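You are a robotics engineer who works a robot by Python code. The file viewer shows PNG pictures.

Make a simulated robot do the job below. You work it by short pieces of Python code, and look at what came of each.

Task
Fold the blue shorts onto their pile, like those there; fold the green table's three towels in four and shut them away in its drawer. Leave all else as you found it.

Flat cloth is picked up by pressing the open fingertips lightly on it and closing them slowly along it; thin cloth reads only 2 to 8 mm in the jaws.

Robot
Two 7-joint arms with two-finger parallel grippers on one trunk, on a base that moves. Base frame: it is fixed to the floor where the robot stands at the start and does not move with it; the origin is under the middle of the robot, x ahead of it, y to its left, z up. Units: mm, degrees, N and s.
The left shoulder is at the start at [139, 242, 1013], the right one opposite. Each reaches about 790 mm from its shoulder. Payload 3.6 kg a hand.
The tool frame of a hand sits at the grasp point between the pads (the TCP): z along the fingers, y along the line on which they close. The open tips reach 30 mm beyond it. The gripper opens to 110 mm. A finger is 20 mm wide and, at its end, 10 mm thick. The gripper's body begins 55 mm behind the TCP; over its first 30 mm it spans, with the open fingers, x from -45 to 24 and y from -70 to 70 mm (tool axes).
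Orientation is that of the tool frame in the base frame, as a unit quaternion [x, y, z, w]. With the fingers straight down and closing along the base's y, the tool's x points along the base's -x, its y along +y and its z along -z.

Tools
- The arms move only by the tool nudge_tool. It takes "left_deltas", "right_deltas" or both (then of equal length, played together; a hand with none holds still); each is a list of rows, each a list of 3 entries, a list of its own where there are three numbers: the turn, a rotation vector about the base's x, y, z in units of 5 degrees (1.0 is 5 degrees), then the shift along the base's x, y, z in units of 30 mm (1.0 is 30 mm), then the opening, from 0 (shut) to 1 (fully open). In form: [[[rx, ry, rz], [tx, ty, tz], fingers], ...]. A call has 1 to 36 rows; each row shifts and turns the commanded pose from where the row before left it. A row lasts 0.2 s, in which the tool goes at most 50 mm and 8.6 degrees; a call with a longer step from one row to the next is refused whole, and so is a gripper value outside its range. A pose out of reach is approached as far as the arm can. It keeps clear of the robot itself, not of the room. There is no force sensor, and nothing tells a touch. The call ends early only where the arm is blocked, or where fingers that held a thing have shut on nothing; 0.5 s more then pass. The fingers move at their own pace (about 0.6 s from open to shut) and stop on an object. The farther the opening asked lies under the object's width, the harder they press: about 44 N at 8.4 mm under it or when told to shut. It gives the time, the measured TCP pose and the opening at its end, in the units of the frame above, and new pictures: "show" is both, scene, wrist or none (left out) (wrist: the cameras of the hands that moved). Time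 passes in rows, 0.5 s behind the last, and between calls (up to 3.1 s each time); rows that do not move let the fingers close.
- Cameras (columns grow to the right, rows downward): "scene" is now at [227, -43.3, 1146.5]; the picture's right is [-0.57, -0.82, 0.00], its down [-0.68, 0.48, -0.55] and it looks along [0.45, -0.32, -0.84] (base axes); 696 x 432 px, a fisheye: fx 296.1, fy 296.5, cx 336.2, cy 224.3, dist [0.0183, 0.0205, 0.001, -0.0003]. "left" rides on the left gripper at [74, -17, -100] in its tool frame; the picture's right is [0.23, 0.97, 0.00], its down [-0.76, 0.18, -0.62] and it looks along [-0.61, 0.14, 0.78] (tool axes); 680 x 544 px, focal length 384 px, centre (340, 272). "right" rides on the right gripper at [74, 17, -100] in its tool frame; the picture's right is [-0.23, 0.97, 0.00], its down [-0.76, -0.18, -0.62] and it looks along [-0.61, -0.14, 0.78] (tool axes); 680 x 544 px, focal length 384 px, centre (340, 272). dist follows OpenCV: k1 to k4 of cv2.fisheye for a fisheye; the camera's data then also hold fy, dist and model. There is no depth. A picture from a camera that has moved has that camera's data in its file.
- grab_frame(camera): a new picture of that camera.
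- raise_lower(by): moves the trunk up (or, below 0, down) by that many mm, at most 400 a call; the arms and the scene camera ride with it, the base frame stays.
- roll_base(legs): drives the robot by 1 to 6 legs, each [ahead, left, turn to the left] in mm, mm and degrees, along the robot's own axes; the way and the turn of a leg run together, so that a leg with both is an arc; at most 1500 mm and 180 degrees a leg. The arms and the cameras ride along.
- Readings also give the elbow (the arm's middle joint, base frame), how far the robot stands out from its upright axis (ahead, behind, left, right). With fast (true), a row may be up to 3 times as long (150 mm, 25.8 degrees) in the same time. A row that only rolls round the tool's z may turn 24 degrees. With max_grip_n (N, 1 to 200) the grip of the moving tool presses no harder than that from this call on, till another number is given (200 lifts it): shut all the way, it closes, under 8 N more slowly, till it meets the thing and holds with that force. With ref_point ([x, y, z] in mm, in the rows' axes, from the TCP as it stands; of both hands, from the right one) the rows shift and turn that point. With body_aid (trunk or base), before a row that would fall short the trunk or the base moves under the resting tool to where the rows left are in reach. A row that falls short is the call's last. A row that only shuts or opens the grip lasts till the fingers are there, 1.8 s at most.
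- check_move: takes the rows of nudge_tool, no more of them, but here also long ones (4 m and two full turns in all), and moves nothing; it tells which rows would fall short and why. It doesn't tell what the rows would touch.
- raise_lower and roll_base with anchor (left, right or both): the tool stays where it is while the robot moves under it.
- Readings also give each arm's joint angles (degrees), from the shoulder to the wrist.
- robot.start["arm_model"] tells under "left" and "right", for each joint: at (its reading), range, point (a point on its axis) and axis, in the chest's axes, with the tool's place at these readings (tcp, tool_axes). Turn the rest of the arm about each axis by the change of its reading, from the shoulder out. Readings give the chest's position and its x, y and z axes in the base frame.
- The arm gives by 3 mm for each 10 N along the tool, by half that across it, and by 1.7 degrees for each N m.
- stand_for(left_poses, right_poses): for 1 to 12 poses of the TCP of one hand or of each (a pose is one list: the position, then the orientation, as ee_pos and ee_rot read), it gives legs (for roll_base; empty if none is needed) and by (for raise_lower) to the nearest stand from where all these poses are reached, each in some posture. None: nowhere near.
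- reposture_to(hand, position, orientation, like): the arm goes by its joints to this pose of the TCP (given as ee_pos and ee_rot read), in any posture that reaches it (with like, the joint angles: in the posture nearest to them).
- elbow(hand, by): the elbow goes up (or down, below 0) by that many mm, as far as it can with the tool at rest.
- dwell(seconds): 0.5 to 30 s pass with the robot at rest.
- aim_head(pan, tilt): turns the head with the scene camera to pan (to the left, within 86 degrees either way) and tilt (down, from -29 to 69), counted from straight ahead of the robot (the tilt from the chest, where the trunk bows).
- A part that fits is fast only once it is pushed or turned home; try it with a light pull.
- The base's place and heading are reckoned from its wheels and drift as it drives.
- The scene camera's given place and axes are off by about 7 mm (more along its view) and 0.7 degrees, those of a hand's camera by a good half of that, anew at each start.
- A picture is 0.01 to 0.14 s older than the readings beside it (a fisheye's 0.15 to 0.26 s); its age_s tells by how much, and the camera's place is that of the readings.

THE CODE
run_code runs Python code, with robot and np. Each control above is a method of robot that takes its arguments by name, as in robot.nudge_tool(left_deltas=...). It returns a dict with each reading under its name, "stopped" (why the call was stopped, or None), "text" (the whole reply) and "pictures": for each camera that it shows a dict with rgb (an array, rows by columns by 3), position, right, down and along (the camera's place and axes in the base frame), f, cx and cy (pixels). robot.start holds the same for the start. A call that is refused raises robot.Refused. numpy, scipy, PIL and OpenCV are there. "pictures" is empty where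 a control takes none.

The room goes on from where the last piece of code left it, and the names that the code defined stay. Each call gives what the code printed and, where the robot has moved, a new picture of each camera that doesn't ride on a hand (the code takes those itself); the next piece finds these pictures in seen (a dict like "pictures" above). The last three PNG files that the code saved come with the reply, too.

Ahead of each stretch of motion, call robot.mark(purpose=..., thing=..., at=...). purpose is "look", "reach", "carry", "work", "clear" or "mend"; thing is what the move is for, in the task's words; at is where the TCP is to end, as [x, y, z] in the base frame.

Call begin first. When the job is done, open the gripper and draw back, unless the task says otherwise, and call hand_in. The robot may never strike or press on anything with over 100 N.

Request:
begin()

```text
The code runs in /workdir/runs/start0.
time_s: 0.0
left_ee_pos: [410.0, -14.2, 935.7]
left_ee_rot: [0.001, 1.0, -0.002, -0.001]
left_finger_gap: 110.1
left_joint angles: [132.1, 11.5, -89.9, 110.9, -100.5, 104.4, -114.2]
left_elbow: [427.1, 274.9, 1133.1]
right_ee_pos: [391.9, -415.9, 861.0]
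right_ee_rot: [0.004, 1.0, 0.0, 0.002]
right_finger_gap: 110.1
right_joint angles: [46.7, 103.8, -26.3, 129.8, 131.0, -100.0, 64.3]
right_elbow: [134.0, -548.2, 1080.2]
trunk travel left (down, up): [-133.0, 630.0]
robot x, y, heading: [-1.9, 0.2, -0.0]
stands out: [500.0, 270.0, 330.0, 620.0]
chest position: [121.0, -0.1, 1019.3]
chest axes: [[0.9421, 0.0001, -0.3354], [0.0, 1.0, 0.0002], [0.3354, -0.0002, 0.9421]]
head pan, tilt: [-35.1, 56.7]
at 0 s; pictures: scene
```

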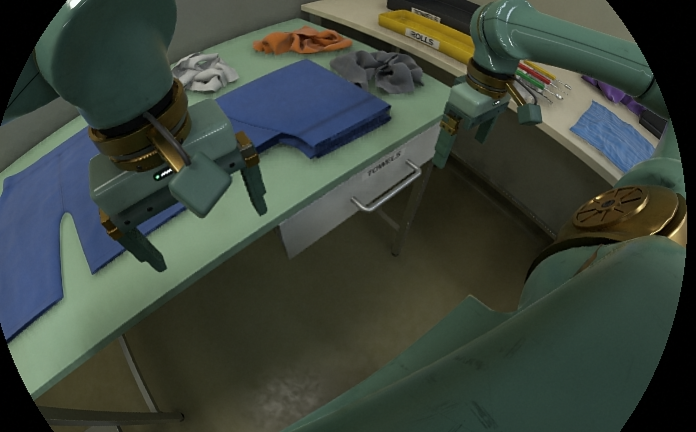

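```python
import json, os
from PIL import Image
s=robot.start
for k,v in s.items():
    if k!='pictures': print(k, v)
def save(p,name,scale=1):
    im=Image.fromarray(np.asarray(p['rgb']).astype(np.uint8))
    if scale!=1: im=im.resize((int(im.width*scale),int(im.height*scale)),Image.LANCZOS)
    im.save(name)
print({k:v for k,v in s['pictures']['scene'].items() if k!='rgb'})
r=robot.grab_frame(camera='left'); print(r['text']); L0=r['pictures']['left']
r=robot.grab_frame(camera='right'); R0=r['pictures']['right']
S0=s['pictures']['scene']
save(S0,'s.png',2);save(L0,'l.png');save(R0,'r.png')
print([m for m in dir(robot) if not m.startswith('_')])
```

```text
stopped None
text time_s: 0.0
left_ee_pos: [410.0, -14.2, 935.7]
left_ee_rot: [0.001, 1.0, -0.002, -0.001]
left_finger_gap: 110.1
left_joint angles: [132.1, 11.5, -89.9, 110.9, -100.5, 104.4, -114.2]
left_elbow: [427.1, 274.9, 1133.1]
right_ee_pos: [391.9, -415.9, 861.0]
right_ee_rot: [0.004, 1.0, 0.0, 0.002]
right_finger_gap: 110.1
right_joint angles: [46.7, 103.8, -26.3, 129.8, 131.0, -100.0, 64.3]
right_elbow: [134.0, -548.2, 1080.2]
trunk travel left (down, up): [-133.0, 630.0]
robot x, y, heading: [-1.9, 0.2, -0.0]
stands out: [500.0, 270.0, 330.0, 620.0]
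chest position: [121.0, -0.1, 1019.3]
chest axes: [[0.9421, 0.0001, -0.3354], [0.0, 1.0, 0.0002], [0.3354, -0.0002, 0.9421]]
head pan, tilt: [-35.1, 56.7]
time_s 0.0
left_ee_pos [410.0, -14.2, 935.7]
left_ee_rot [0.001, 1.0, -0.002, -0.001]
left_finger_gap 110.1
left_joint angles [132.1, 11.5, -89.9, 110.9, -100.5, 104.4, -114.2]
left_elbow [427.1, 274.9, 1133.1]
right_ee_pos [391.9, -415.9, 861.0]
right_ee_rot [0.004, 1.0, 0.0, 0.002]
right_finger_gap 110.1
right_joint angles [46.7, 103.8, -26.3, 129.8, 131.0, -100.0, 64.3]
right_elbow [134.0, -548.2, 1080.2]
trunk travel left (down, up) [-133.0, 630.0]
robot x, y, heading [-1.9, 0.2, -0.0]
stands out [500.0, 270.0, 330.0, 620.0]
chest position [121.0, -0.1, 1019.3]
chest axes [[0.9421, 0.0001, -0.3354], [0.0, 1.0, 0.0002], [0.3354, -0.0002, 0.9421]]
head pan, tilt [-35.1, 56.7]
arm_model {'left': {'at': [132.12, 11.51, -89.85, 110.95, -100.46, 104.4, -114.17], 'range': [[-66.0, 170.0], [-23.0, 147.0], [-147.0, 147.0], [2.0, 144.0], [-164.0, 164.0], [-164.0, 164.0], [-172.0, 172.0]], 'point': [[19.3, 173.9, 0.1], [19.3, 241.9, 0.1], [87.3, 260.6, 61.6], [250.2, 275.6, 209.2], [260.2, 179.9, 218.6], [236.0, -13.3, 197.4], [254.4, -13.4, 145.6]], 'axis': [[-0.0001, -1.0, 0.0002], [-0.6711, 0.0002, 0.7414], [-0.7265, -0.1996, -0.6576], [0.6715, -0.0027, -0.741], [0.1232, 0.9865, 0.108], [0.5783, 0.3543, 0.7349], [-0.3345, 0.0031, 0.9424]], 'slides': [False, False, False, False, False, False, False], 'tcp': [299.6, -13.8, 18.3], 'tool_axes': [[-0.9424, 0.0023, -0.3346], [0.0032, 1.0, -0.0022], [0.3345, -0.0031, -0.9424]]}, 'right': {'at': [46.69, 103.77, -26.32, 129.81, 131.04, -99.97, 64.28], 'range': [[-66.0, 170.0], [-23.0, 147.0], [-147.0, 147.0], [2.0, 144.0], [-164.0, 164.0], [-164.0, 164.0], [-172.0, 172.0]], 'point':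 [[19.3, -173.5, 0.1], [19.3, -241.5, 0.2], [3.0, -332.4, 15.4], [-7.8, -547.6, 61.6], [81.6, -521.5, 87.6], [242.9, -415.6, 120.8], [261.6, -415.6, 69.1]], 'axis': [[-0.0001, -1.0, 0.0002], [-0.6855, -0.0001, -0.7281], [-0.1734, -0.9712, 0.1634], [-0.3299, 0.2136, 0.9195], [0.8238, 0.5408, 0.1699], [0.9007, -0.3823, -0.2064], [0.3399, 0.0002, -0.9405]], 'slides': [False, False, False, False, False, False, False], 'tcp': [307.5, -415.5, -57.9], 'tool_axes': [[-0.9404, 0.0085, -0.3399], [0.0079, 1.0, 0.0031], [0.3399, 0.0002, -0.9405]]}}
{'position': array([ 227. ,  -43.3, 1146.5]), 'right': array([-5.750e-01, -8.181e-01,  2.000e-04]), 'down': array([-0.6842,  0.4807, -0.5485]), 'along': array([ 0.4486, -0.3155, -0.8362]), 'f': 296.1, 'cx': 336.2, 'cy': 224.3, 'fy': 296.5, 'dist': array([ 0.0183,  0.0205,  0.001 , -0.0003]), 'model': 'fisheye', 'age_s': 0.183}
taken
['Refused', 'start']
at 0 s; pictures: s.png, l.png, r.png
```

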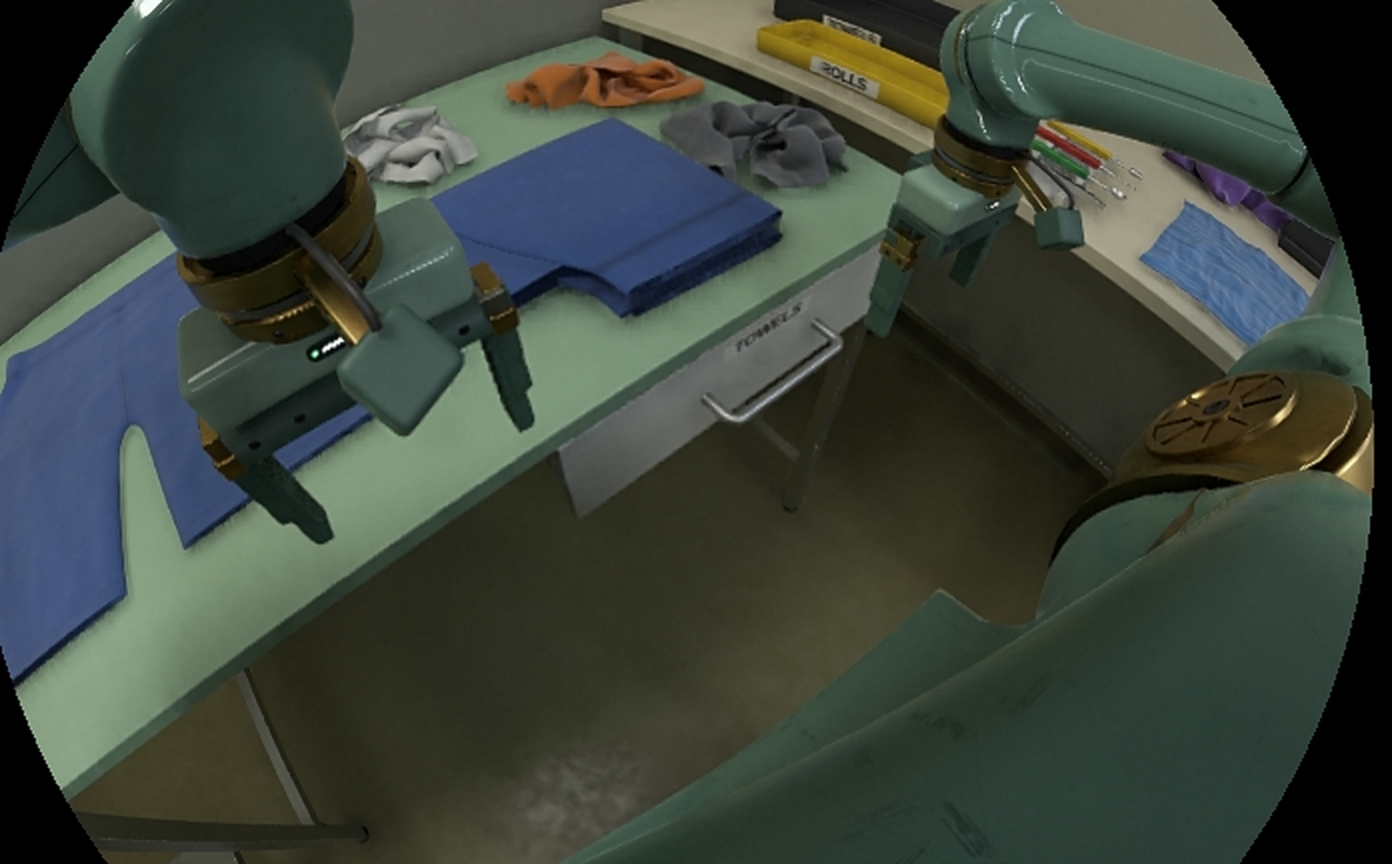

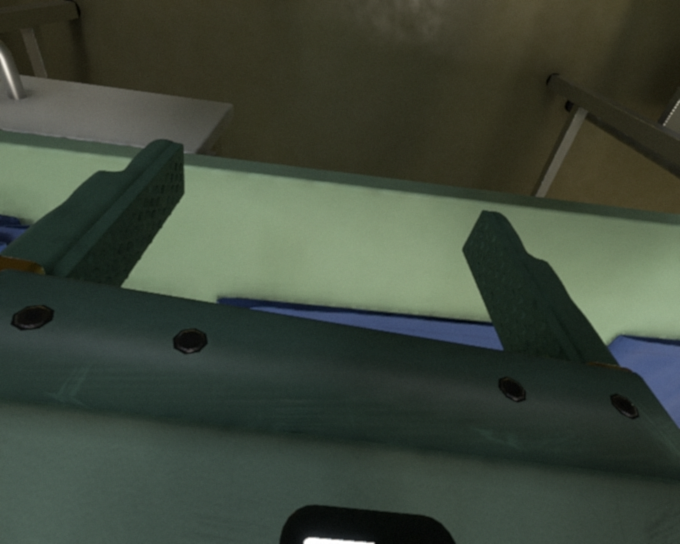

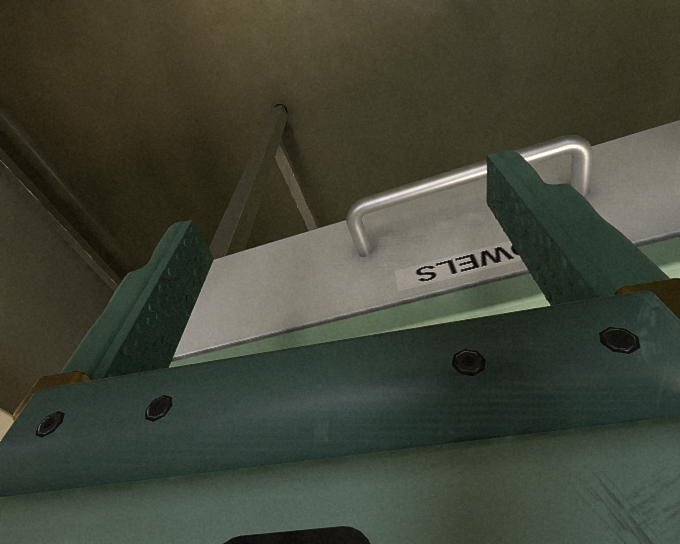

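```python
import cv2
from scipy.spatial.transform import Rotation as Rot
def axes(p):
    R=np.array([p['right'],p['down'],p['along']],float).T
    u,_,vt=np.linalg.svd(R); return u@vt
def ray(p,uv):
    uv=np.atleast_2d(np.array(uv,float))
    fy=p.get('fy',p['f'])
    x=(uv[:,0]-p['cx'])/p['f']; y=(uv[:,1]-p['cy'])/fy
    if p.get('model')=='fisheye':
        td=np.hypot(x,y); k=p['dist']; t=td.copy()
        for _ in range(20):
            f=t*(1+k[0]*t**2+k[1]*t**4+k[2]*t**6+k[3]*t**8)-td
            df=1+3*k[0]*t**2+5*k[1]*t**4+7*k[2]*t**6+9*k[3]*t**8
            t-=f/df
        s_=np.sin(t)/np.maximum(td,1e-9)
        d=np.stack([x*s_,y*s_,np.cos(t)],1)
    else:
        d=np.stack([x,y,np.ones_like(x)],1); d/=np.linalg.norm(d,axis=1,keepdims=True)
    return d@axes(p).T
def proj(p,P):
    P=np.atleast_2d(np.array(P,float))
    c=(P-np.array(p['position']))@axes(p)
    fy=p.get('fy',p['f'])
    if p.get('model')=='fisheye':
        r=np.hypot(c[:,0],c[:,1]); t=np.arctan2(r,c[:,2]); k=p['dist']
        td=t*(1+k[0]*t**2+k[1]*t**4+k[2]*t**6+k[3]*t**8)
        s_=td/np.maximum(r,1e-9)
        return np.stack([p['cx']+p['f']*c[:,0]*s_,p['cy']+fy*c[:,1]*s_],1)
    z=np.where(c[:,2]>1e-3,c[:,2],np.nan)
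    return np.stack([p['cx']+p['f']*c[:,0]/z,p['cy']+fy*c[:,1]/z],1)
def onz(p,uv,z):
    d=ray(p,uv); o=np.array(p['position'],float)
    return o+d*((z-o[2])/d[:,2])[:,None]
def tri(obs):
    A=np.zeros((3,3));b=np.zeros(3);ds=[]
    for p,uv in obs:
        d=ray(p,uv)[0];o=np.array(p['position'],float);M=np.eye(3)-np.outer(d,d);A+=M;b+=M@o;ds.append((o,M))
    X=np.linalg.solve(A,b)
    return X.round(1),[round(float(np.linalg.norm(M@(X-o))),1) for o,M in ds]
def ortho(p,z,xr,yr,res=1.0,name=None,grid=50,gain=1.0):
    # up = +x, left = +y
    xs=np.arange(xr[1],xr[0],-res); ys=np.arange(yr[1],yr[0],-res)
    X,Y=np.meshgrid(xs,ys,indexing='ij')
    uv=proj(p,np.stack([X.ravel(),Y.ravel(),np.full(X.size,z)],1))
    uv=np.nan_to_num(uv,nan=-10).astype(np.float32)
    im=cv2.remap(np.asarray(p['rgb']).astype(np.uint8),uv[:,0].reshape(X.shape),uv[:,1].reshape(X.shape),cv2.INTER_CUBIC)
    raw=im.copy()
    im=np.clip(im.astype(float)*gain,0,255).astype(np.uint8)
    if grid:
        ov=im.copy()
        for x in range(int(np.ceil(xr[0]/grid))*grid,int(xr[1]),grid):
            r=int(round((xr[1]-x)/res)); cv2.line(ov,(0,r),(im.shape[1],r),(255,255,255),1)
        for y in range(int(np.ceil(yr[0]/grid))*grid,int(yr[1]),grid):
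            c=int(round((yr[1]-y)/res)); cv2.line(ov,(c,0),(c,im.shape[0]),(255,255,255),1)
        im=cv2.addWeighted(ov,0.2,im,0.8,0)
        for x in range(int(np.ceil(xr[0]/grid))*grid,int(xr[1]),grid):
            r=int(round((xr[1]-x)/res)); cv2.putText(im,str(x),(2,r-2),0,0.4,(255,255,0),1)
        for y in range(int(np.ceil(yr[0]/grid))*grid,int(yr[1]),grid):
            c=int(round((yr[1]-y)/res)); cv2.putText(im,str(y),(c+2,12),0,0.4,(255,255,0),1)
    if name: Image.fromarray(im).save(name)
    return raw
def crop(p,box,name,scale=4,gain=1.0):
    a=np.clip(np.asarray(p['rgb']).astype(float)*gain,0,255).astype(np.uint8)
    im=Image.fromarray(a).crop(box); im=im.resize((int(im.width*scale),int(im.height*scale)),Image.BICUBIC); im.save(name)
print(tri([(S0,(352,199)),(R0,(583,195)),(L0,(17,97))]))
print(tri([(S0,(408,161)),(R0,(365,253))]))
print(tri([(S0,(290,258)),(L0,(232,104))]))
print(tri([(S0,(93,274)),(L0,(530,325))]))
robot.mark(purpose='look',thing='green table and blue shorts',at=[410,-14,936])
r=robot.aim_head(pan=25,tilt=40); S1=r['pictures']['scene']; print(r['text']); save(S1,'s.png',2)
```

```text
(array([ 479.3, -261.5,  716.6]), [6.4, 2.0, 7.7])
(array([ 500.5, -422.3,  712.2]), [2.7, 2.7])
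(array([433.2, -97. , 739.3]), [5.9, 5.9])
(array([532. , 175.8, 817.2]), [5.9, 5.9])
time_s: 1.7
left_ee_pos: [410.3, -14.3, 935.8]
left_ee_rot: [0.001, 1.0, -0.001, -0.001]
left_finger_gap: 110.1
left_joint angles: [132.1, 11.5, -89.9, 110.8, -100.4, 104.4, -114.3]
left_elbow: [427.1, 274.9, 1133.1]
right_ee_pos: [391.8, -415.5, 861.1]
right_ee_rot: [0.004, 1.0, 0.0, 0.002]
right_finger_gap: 110.1
right_joint angles: [46.6, 103.7, -26.2, 129.9, 131.1, -100.1, 64.4]
right_elbow: [135.1, -548.0, 1080.1]
trunk travel left (down, up): [-133.0, 630.0]
robot x, y, heading: [-1.9, 0.2, -0.0]
stands out: [500.0, 270.0, 330.0, 620.0]
chest position: [121.0, -0.1, 1019.3]
chest axes: [[0.9421, 0.0001, -0.3354], [0.0, 1.0, 0.0002], [0.3354, -0.0002, 0.9421]]
head pan, tilt: [25.0, 40.0]
at 2 s; pictures: scene, s.png
```

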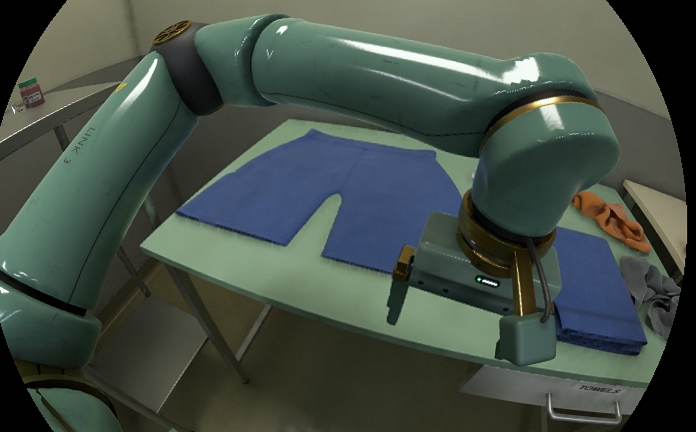

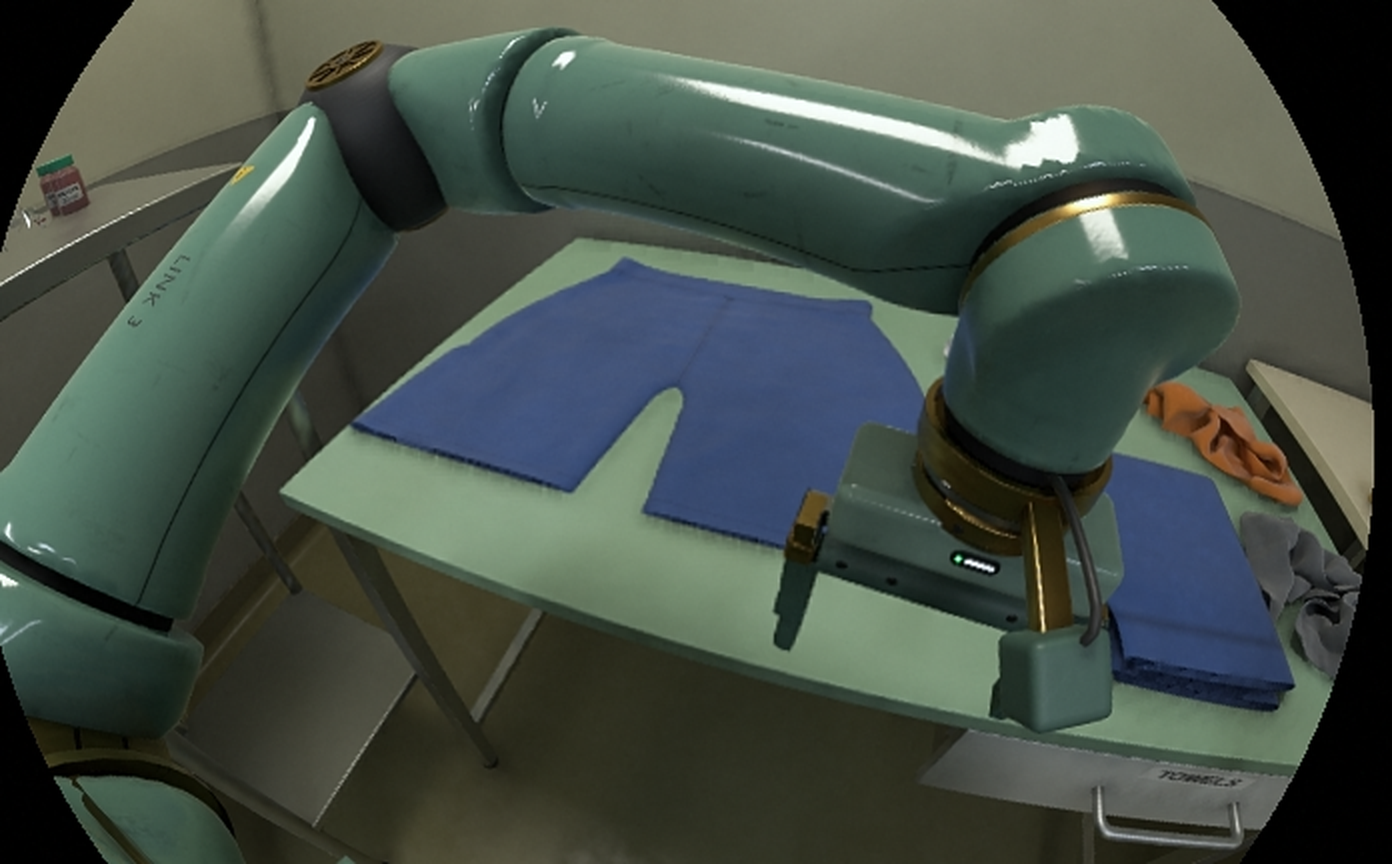

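```python
print({k:v for k,v in S1.items() if k!='rgb'})
print({k:v for k,v in L0.items() if k!='rgb'})
print(tri([(S0,(93,274)),(S1,(322,256))]))
print(tri([(S0,(62.5,298)),(S1,(286,246)),(L0,(617,336))]))
print(tri([(S0,(67,213)),(S1,(338,194))]))
print(tri([(S0,(390.5,106)),(S1,(647,343))]))
print(tri([(S0,(290,258)),(S1,(459,391)),(L0,(232,104))]))
print(tri([(S0,(352,199)),(S1,(549,394)),(R0,(583,195)),(L0,(17,97))]))
for z in (740,760,780,800,820):
    print(z,onz(S0,[(32,396),(276,218),(400,135)],z).round(0).tolist(),onz(S1,[(140,246),(300,312),(450,353)],z).round(0).tolist(),onz(L0,[(10,143),(300,180),(660,221)],z).round(0).tolist())
ortho(S0,780,(300,1200),(-900,700),1.2,'o0.png',100,1.3);ortho(S1,780,(300,1200),(-900,700),1.2,'o1.png',100,1.3)
```

```text
{'position': array([ 248.6,   38.3, 1170.9]), 'right': array([ 4.224e-01, -9.064e-01, -4.000e-04]), 'down': array([-0.5827, -0.2712, -0.7661]), 'along': array([ 0.6943,  0.3239, -0.6427]), 'f': 296.1, 'cx': 336.2, 'cy': 224.3, 'fy': 296.5, 'dist': array([ 0.0183,  0.0205,  0.001 , -0.0003]), 'model': 'fisheye', 'age_s': 0.191}
{'position': array([ 336.8,  -31.3, 1036. ]), 'right': array([-0.2248,  0.9745, -0.0018]), 'down': array([0.7634, 0.1773, 0.6213]), 'along': array([ 0.6057,  0.1383, -0.7837]), 'f': 384.5, 'cx': 340.0, 'cy': 272.0, 'age_s': 0.106}
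(array([640. , 253.5, 709.3]), [1.8, 1.8])
(array([544.8, 270.9, 801.7]), [9.2, 9.4, 9.6])
(array([922.4, 345.1, 670.7]), [2.0, 2.0])
(array([ 635.9, -486.1,  748.5]), [3.9, 3.9])
(array([455.6, -98.7, 693.2]), [10.9, 14.3, 9.6])
(array([ 484.4, -258.4,  711.7]), [5.9, 13.2, 1.4, 12.3])
740 [[457.0, 434.0, 740.0], [514.0, -121.0, 740.0], [554.0, -442.0, 740.0]] [[443.0, 646.0, 740.0], [476.0, 213.0, 740.0], [500.0, -45.0, 740.0]] [[499.0, -258.0, 740.0], [479.0, -33.0, 740.0], [445.0, 285.0, 740.0]]
760 [[446.0, 410.0, 760.0], [500.0, -117.0, 760.0], [538.0, -423.0, 760.0]] [[434.0, 618.0, 760.0], [466.0, 205.0, 760.0], [489.0, -42.0, 760.0]] [[488.0, -242.0, 760.0], [469.0, -33.0, 760.0], [438.0, 263.0, 760.0]]
780 [[435.0, 387.0, 780.0], [486.0, -113.0, 780.0], [522.0, -403.0, 780.0]] [[425.0, 590.0, 780.0], [455.0, 197.0, 780.0], [477.0, -38.0, 780.0]] [[477.0, -227.0, 780.0], [459.0, -33.0, 780.0], [430.0, 242.0, 780.0]]
800 [[423.0, 363.0, 800.0], [472.0, -109.0, 800.0], [506.0, -383.0, 800.0]] [[416.0, 562.0, 800.0], [444.0, 189.0, 800.0], [465.0, -34.0, 800.0]] [[466.0, -212.0, 800.0], [450.0, -33.0, 800.0], [423.0, 221.0, 800.0]]
820 [[412.0, 340.0, 820.0], [457.0, -106.0, 820.0], [490.0, -364.0, 820.0]] [[407.0, 533.0, 820.0], [434.0, 181.0, 820.0], [454.0, -30.0, 820.0]] [[455.0, -196.0, 820.0], [440.0, -33.0, 820.0], [416.0, 199.0, 820.0]]
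at 2 s; pictures: o0.png, o1.png
```

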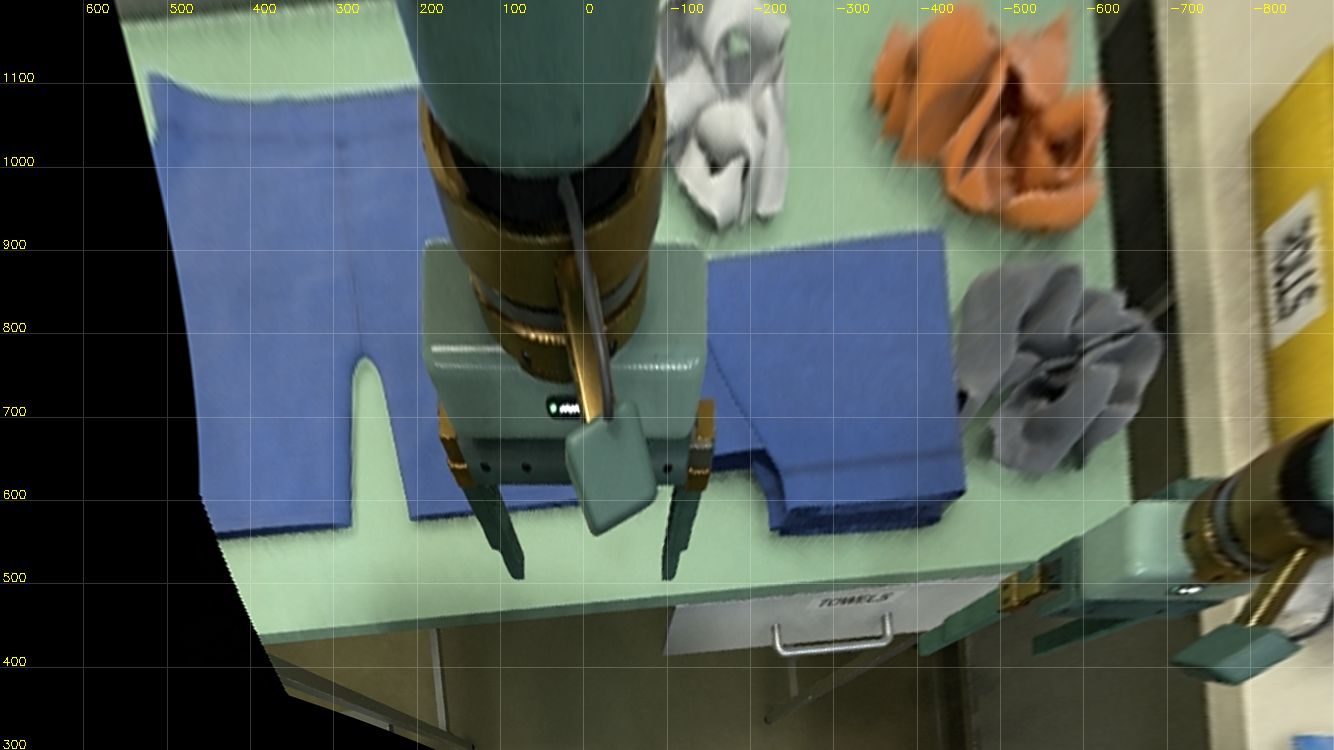

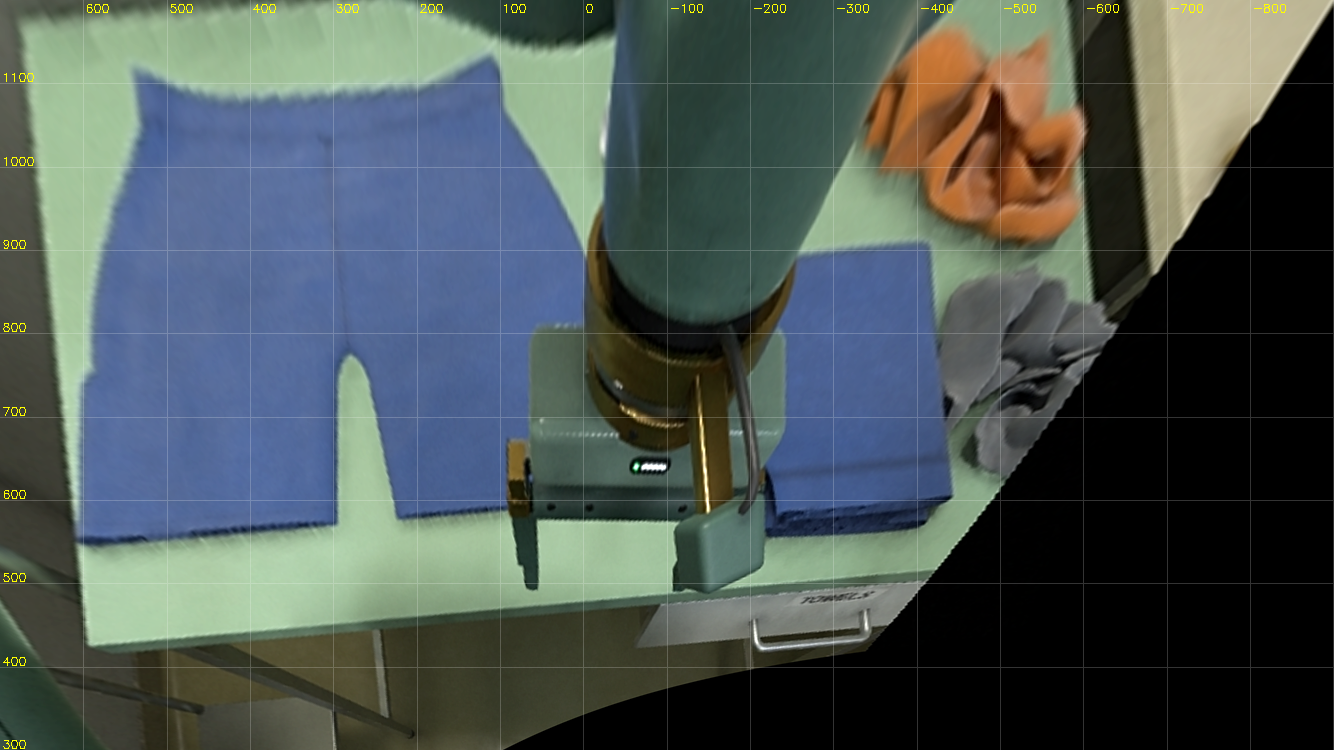

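```python
def toolpts(r,hand,pts):
    return np.array(r[hand+'_ee_pos'])+Rot.from_quat(r[hand+'_ee_rot']).apply(np.array(pts,float))
tips=[[x,y,30] for y in(-55,55) for x in (-10,10)]
for nm,p,h in (('L0',L0,'left'),('R0',R0,'right'),('S0',S0,'left'),('S0',S0,'right'),('S1',S1,'left')):
    print(nm,h,proj(p,toolpts(s,h,tips)).round(0).tolist())
print(L0['rgb'].shape)
ortho(L0,740,(300,800),(-400,500),1.0,'o0.png',100,1.3);ortho(R0,740,(300,800),(-800,100),1.0,'o1.png',100,1.3)
crop(S0,(190,20,450,180),'c.png',5,1.5)
```

```text
L0 left [[195.0, 209.0], [195.0, 160.0], [462.0, 261.0], [483.0, 221.0]]
R0 right [[222.0, 262.0], [201.0, 223.0], [489.0, 210.0], [489.0, 161.0]]
S0 left [[249.0, 212.0], [257.0, 226.0], [157.0, 265.0], [162.0, 280.0]]
S0 right [[476.0, 139.0], [485.0, 146.0], [437.0, 161.0], [446.0, 169.0]]
S1 left [[503.0, 354.0], [501.0, 371.0], [404.0, 324.0], [398.0, 339.0]]
(544, 680, 3)
at 2 s; pictures: o0.png, o1.png, c.png
```

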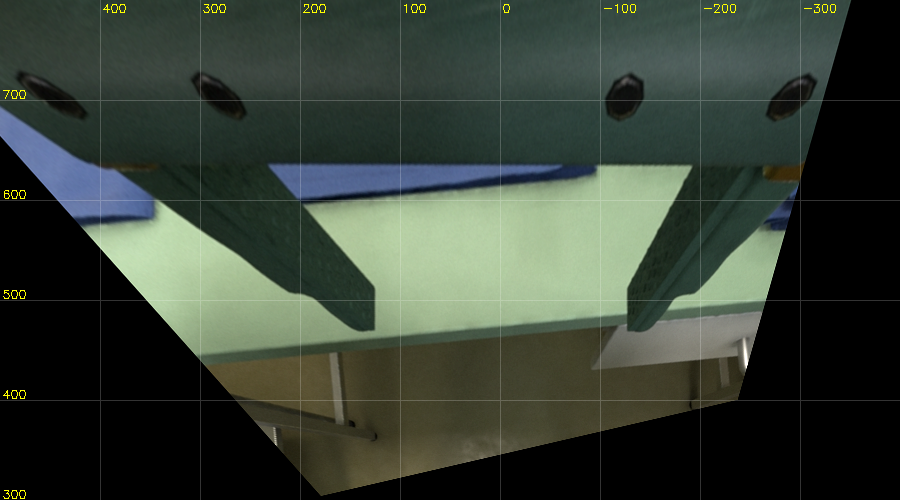

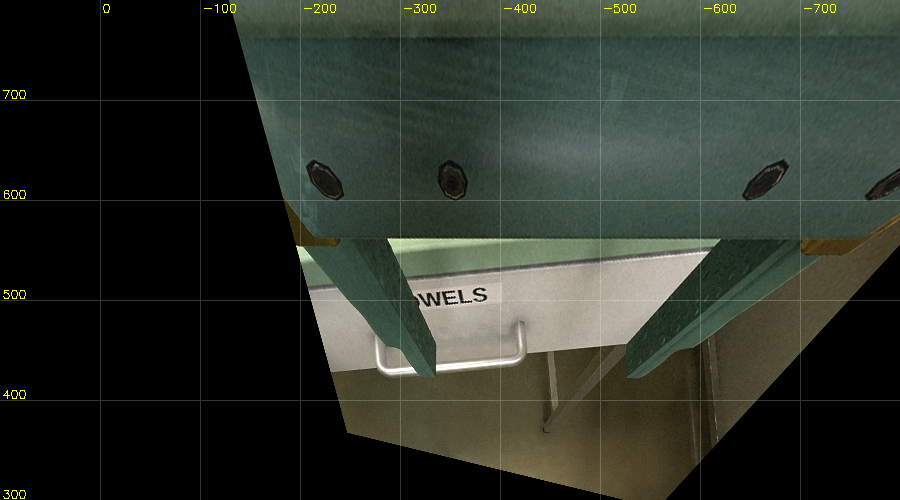

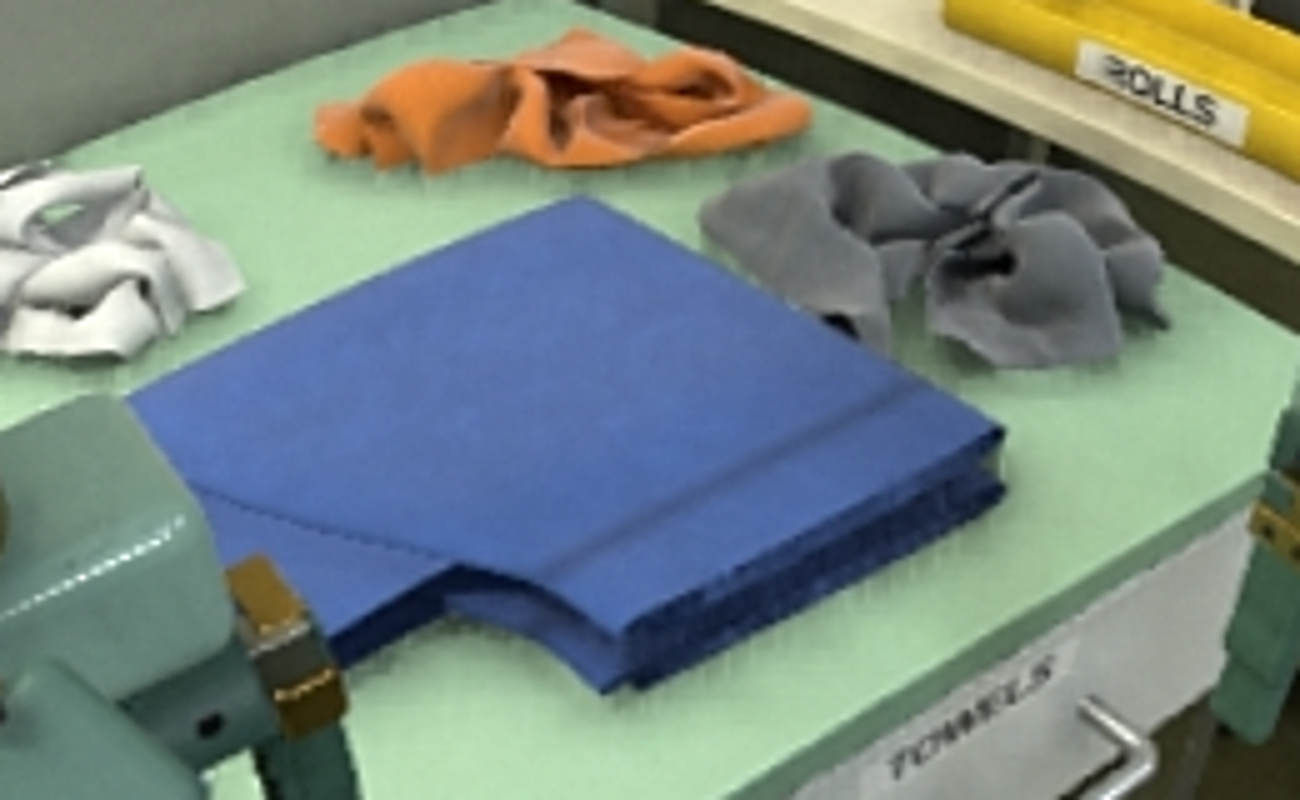

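```python
for z in (0,150,250,350): print(z,onz(S0,[(470,295),(300,425),(505,311)],z).round(0).tolist())
print('legs',onz(S0,[(182,417),(396,255)],0).round(0).tolist(),onz(S1,[(246,383)],0).round(0).tolist(),onz(L0,[(550,78)],0).round(0).tolist(),onz(R0,[(280,107)],0).round(0).tolist())
print('shelf',onz(S1,[(148,297),(208,335),(158,412),(90,365)],200).round(0).tolist())
def Q(yaw=0,pitch=0,roll=0):
    # fingers down; pitch>0 leans the fingertips toward the hand's "ahead" (yaw direction)
    return Rot.from_euler('z',yaw,degrees=True)*Rot.from_euler('y',-pitch,degrees=True)*Rot.from_euler('x',roll,degrees=True)*Rot.from_quat([0,1,0,0])
def pose(p,R): return [float(v) for v in p]+[float(v) for v in R.as_quat()]
for pit in (0,30,45):
    r=robot.stand_for(left_poses=[pose([1060,110,825],Q(0,pit)),pose([1050,500,825],Q(0,pit))]); print(pit,r['text'])
r=robot.stand_for(left_poses=[pose([1060,110,825],Q(0,30)),pose([1050,500,825],Q(0,30))],right_poses=[pose([590,-60,825],Q(0,0)),pose([540,560,825],Q(0,0))]); print(r['text'])
crop(S0,(80,90,290,290),'c.png',5,1.8);crop(S1,(370,190,580,380),'c1.png',5,1.8);crop(S0,(410,50,560,180),'c2.png',6,1.8)
```

```text
0 [[213.0, -739.0, 0.0], [216.0, 122.0, 0.0], [51.0, -818.0, 0.0]]
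150 [[215.0, -648.0, 150.0], [217.0, 101.0, 150.0], [74.0, -717.0, 150.0]]
250 [[216.0, -587.0, 250.0], [218.0, 86.0, 250.0], [89.0, -649.0, 250.0]]
350 [[217.0, -526.0, 350.0], [219.0, 72.0, 350.0], [104.0, -582.0, 350.0]]
legs [[461.0, 513.0, 0.0], [559.0, -599.0, 0.0]] [[454.0, 538.0, 0.0]] [[429.0, 517.0, 0.0]] [[543.0, -599.0, 0.0]]
shelf [[489.0, 1074.0, 200.0], [499.0, 693.0, 200.0], [156.0, 657.0, 200.0], [95.0, 1048.0, 200.0]]
0 legs: [[300.0, 225.0, 0.0], [0.0, 0.0, -60.0]]
by: 100.0
30 legs: [[300.0, 225.0, 0.0], [0.0, 0.0, -60.0]]
by: 100.0
45 legs: [[300.0, 150.0, 0.0], [0.0, 0.0, -30.0]]
by: 100.0
legs: None
by: None
at 2 s; pictures: scene, c.png, c1.png, c2.png
```

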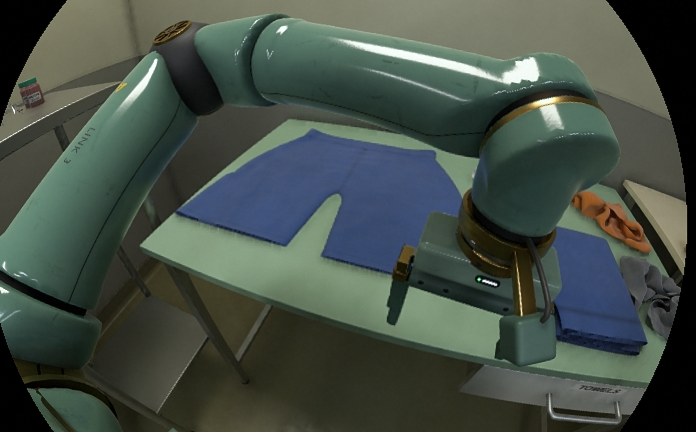

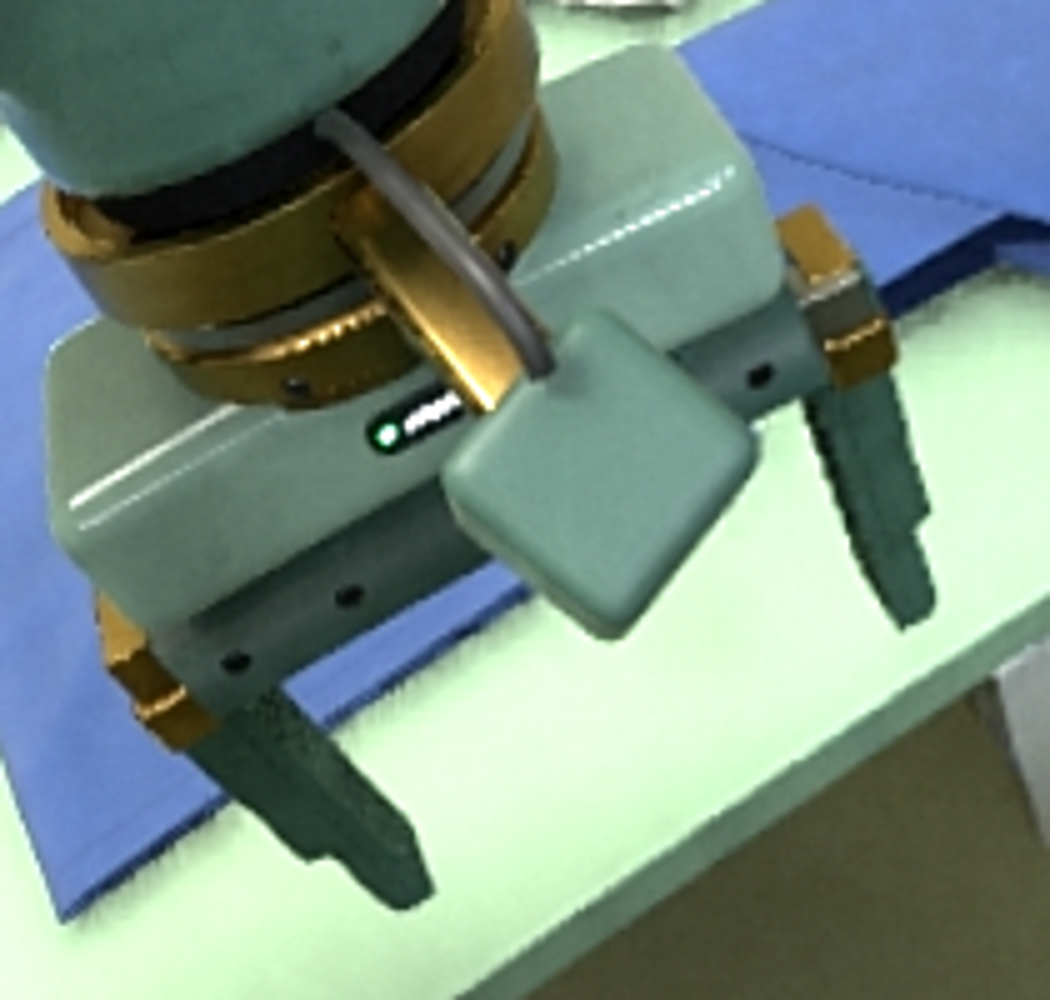

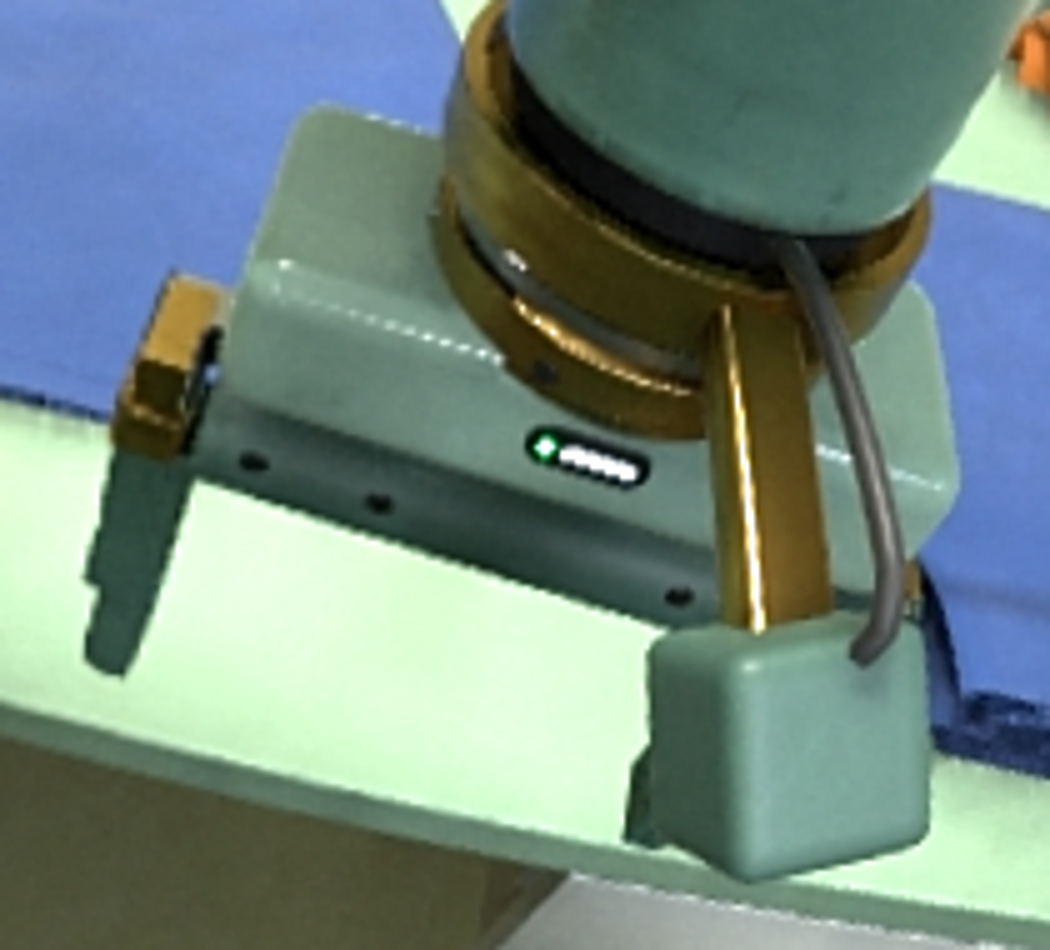

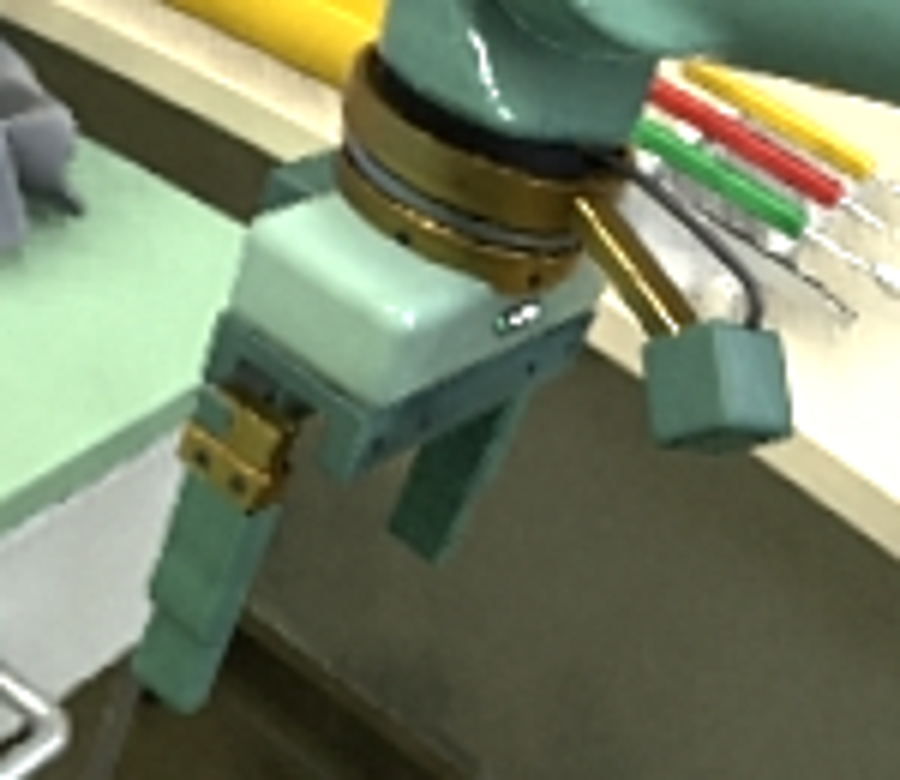

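```python
from scipy.optimize import least_squares
r1={'left_ee_pos':[410.3,-14.3,935.8],'left_ee_rot':[0.001,1.0,-0.001,-0.001]}
for p,n in((S0,'scene'),(S1,'scene'),(L0,'left'),(R0,'right')): p['cam']=n
GO=[(L0,s,'left',{'t--':(184,193),'t+-':(183,143),'t-+':(463,247),'t++':(482,210),'a-':(32,318),'b-':(190,341),'b+':(512,389),'a+':(625,405)}),
(R0,s,'right',{'t--':(213,259),'t+-':(191,220),'t-+':(487,203),'t++':(487,153),'a-':(50,423),'b-':(158,408),'b+':(468,362),'a+':(619,339)}),
(S0,s,'left',{'a+':(127.2,222.4),'b+':(149.8,209.2),'a-':(232.2,165),'t++':(166.8,269.4),'t-+':(162.4,254.4),'t+-':(260.4,216.2)}),
(S1,r1,'left',{'a+':(420.8,282.2),'b+':(445.8,290.4),'b-':(506,309.2),'t++':(394.8,325.2),'t+-':(495,357.6),'t--':(496.4,342.4)}),
(S0,s,'right',{'t--':(474.7,137.5),'t+-':(482.2,143.8)})]
WO={'hemL':[(S0,(62.5,298)),(S1,(286,246)),(L0,(617,336))],'dr':[(S0,(290,258)),(S1,(459,391)),(L0,(232,104))],
'hl':[(S0,(352,199)),(S1,(549,394)),(R0,(583,195)),(L0,(17,97))],'hr':[(S0,(408,161)),(R0,(365,253)),(S1,(617,402))],
'footL':[(S0,(182,417)),(S1,(246,383)),(L0,(550,78))],'footR':[(S0,(396,255)),(R0,(280,107))],'hemR':[(S0,(93,274)),(S1,(322,256))],
'cr':[(S0,(67,213)),(S1,(338,194))],'pile':[(S0,(390.5,106)),(S1,(647,343))],'pile2':[(S0,(306.5,59)),(S1,(606,238))]}
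CAL={'scene':np.zeros(6),'left':np.zeros(6),'right':np.zeros(6)}
def cal(p,c=None):
    c=CAL[p['cam']] if c is None else c
    R=axes(p); q=dict(p); q['position']=np.array(p['position'])+R@c[:3]
    R2=R@Rot.from_rotvec(np.radians(c[3:])).as_matrix(); q['right'],q['down'],q['along']=R2.T; return q
def gpt(k,g):
    sg={'+':1,'-':-1}
    if k[0]=='t': return [sg[k[1]]*g[0],sg[k[2]]*55,g[1]]
    return [g[2],sg[k[1]]*(g[3] if k[0]=='a' else g[4]),g[5]]
def BA():
    names=list(WO); g0=np.array([10,28,24,50,30,-60.])
    x0=np.r_[np.zeros(18),g0,np.zeros(6),np.concatenate([tri(WO[n])[0] for n in names])]
    def res(x):
        C={'scene':x[:6],'left':x[6:12],'right':x[12:18]}; g=x[18:24]; off={'left':x[24:27],'right':x[27:30],'scene':np.zeros(3)}; o=[]
        def cc(p):
            q=cal(p,C[p['cam']]); q['position']=q['position']+off[p['cam']]; return q
        for p,r,h,d in GO:
            o.append((proj(cc(p),toolpts(r,h,[gpt(k,g) for k in d])+off[h])-np.array(list(d.values()))).ravel())
        for i,n in enumerate(names):
            X=x[30+3*i:33+3*i]
            for p,uv in WO[n]: o.append((proj(cc(p),X)[0]-uv)/1.3)
            if n.startswith('foot'): o.append([(X[2]-5)/8])
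        o+= [x[:6]/[6,6,9,.6,.6,.6],x[6:12]/[3,3,5,.4,.4,.4],x[12:18]/[3,3,5,.4,.4,.4],(g-g0)/[1,5,3,20,20,10],x[24:30]/2.5]
        return np.concatenate(o)
    so=least_squares(res,x0,loss='soft_l1'); x=so.x
    cov=np.linalg.inv(so.jac.T@so.jac); sd=np.sqrt(np.diag(cov))
    CAL.update({'scene':x[:6],'left':x[6:12],'right':x[12:18]})
    print('cost',so.cost,'max',np.abs(so.fun).max()); print(x[:30].reshape(5,6).round(2))
    for i,n in enumerate(names): print(n,x[30+3*i:33+3*i].round(1),sd[30+3*i:33+3*i].round(1))
BA()
np.set_printoptions(suppress=True,linewidth=200)
```

```text
cost 16.073640237896775 max 2.1782724655843175
[[-1.160e+00  5.790e+00 -1.305e+01 -4.400e-01  3.000e-01 -2.400e-01]
 [ 2.370e+00  4.530e+00  5.080e+00 -1.300e-01 -1.500e-01 -8.000e-02]
 [ 2.050e+00  1.650e+00  3.710e+00  2.000e-02  6.000e-02  2.700e-01]
 [ 9.460e+00  2.930e+01  2.174e+01  4.585e+01  2.516e+01 -6.243e+01]
 [-1.000e-02  3.000e-02  8.000e-01 -5.450e+00  2.900e-01 -5.000e-01]]
hemL [542.9 275.6 797.5] [5.4 6.4 6.5]
dr [ 463.8 -105.1  659.6] [ 6.3  3.9 16.4]
hl [ 480.1 -259.9  712.7] [2.5 2.  4.3]
hr [ 493.6 -419.9  712.8] [3.7 2.7 5.2]
footL [438.1 517.    4.3] [3.9 5.4 7.9]
footR [ 539.7 -593.4    4.4] [5.2 4.6 7.8]
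hemR [551.8 205.5 795.2] [15.7 10.  17.9]
cr [777.9 278.1 764.4] [36.5 18.7 26.6]
pile [ 551.4 -400.3  827.2] [20.1 24.6 21.1]
pile2 [ 830.8 -379.1  824. ] [42.  26.2 24. ]
at 2 s; pictures: none, as the robot has not moved
```

```python
ortho(cal(S0),797,(300,1200),(-750,700),1.1,'o0.png',100,1.3);ortho(cal(S1),797,(300,1200),(-750,700),1.1,'o1.png',100,1.3)
print('table',onz(cal(S1),[(140,246),(289,119),(450,353)],790).round(0).tolist(),onz(cal(S0),[(32,396),(276,218),(400,135),(299,18),(445,85)],790).round(0).tolist())
AM=s['arm_model']
for h in AM:
    P=np.array(AM[h]['point']);A=np.array(AM[h]['axis']);T=np.array(AM[h]['tcp'])
    def cl(i,j):
        n=np.cross(A[i],A[j]); t=np.linalg.lstsq(np.stack([A[i],-A[j]],1),P[j]-P[i],rcond=None)[0]; return P[i]+t[0]*A[i],P[j]+t[1]*A[j]
    for i in range(6):
        a,b=cl(i,i+1); print(h,i,a.round(0),b.round(0),np.linalg.norm(a-b).round(1),np.linalg.norm(b-T).round(0))
```

```text
table [[406.0, 565.0, 790.0], [1120.0, 636.0, 790.0], [459.0, -45.0, 790.0]] [[419.0, 389.0, 790.0], [469.0, -105.0, 790.0], [506.0, -391.0, 790.0], [1229.0, -580.0, 790.0], [593.0, -636.0, 790.0]]
left 0 [ 19. 242.   0.] [ 19. 242.   0.] 0.0 380.0
left 1 [ 19. 242.   0.] [ 19. 242.   0.] 0.0 380.0
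left 2 [246. 304. 205.] [250. 276. 209.] 29.2 350.0
left 3 [250. 276. 209.] [272. 271. 229.] 29.2 355.0
left 4 [236. -13. 197.] [236. -13. 197.] 0.0 190.0
left 5 [236. -13. 197.] [236. -13. 197.] 0.1 190.0
right 0 [  19. -242.    0.] [  19. -242.    0.] 0.1 342.0
right 1 [  19. -242.    0.] [  19. -242.    0.] 0.0 342.0
right 2 [ -35. -545.   51.] [  -8. -548.   62.] 29.2 362.0
right 3 [  -8. -548.   62.] [   6. -571.   72.] 29.2 364.0
right 4 [ 243. -416.  121.] [ 243. -416.  121.] 0.1 190.0
right 5 [ 243. -416.  121.] [ 243. -416.  121.] 0.0 190.0
at 2 s; pictures: o0.png, o1.png
```

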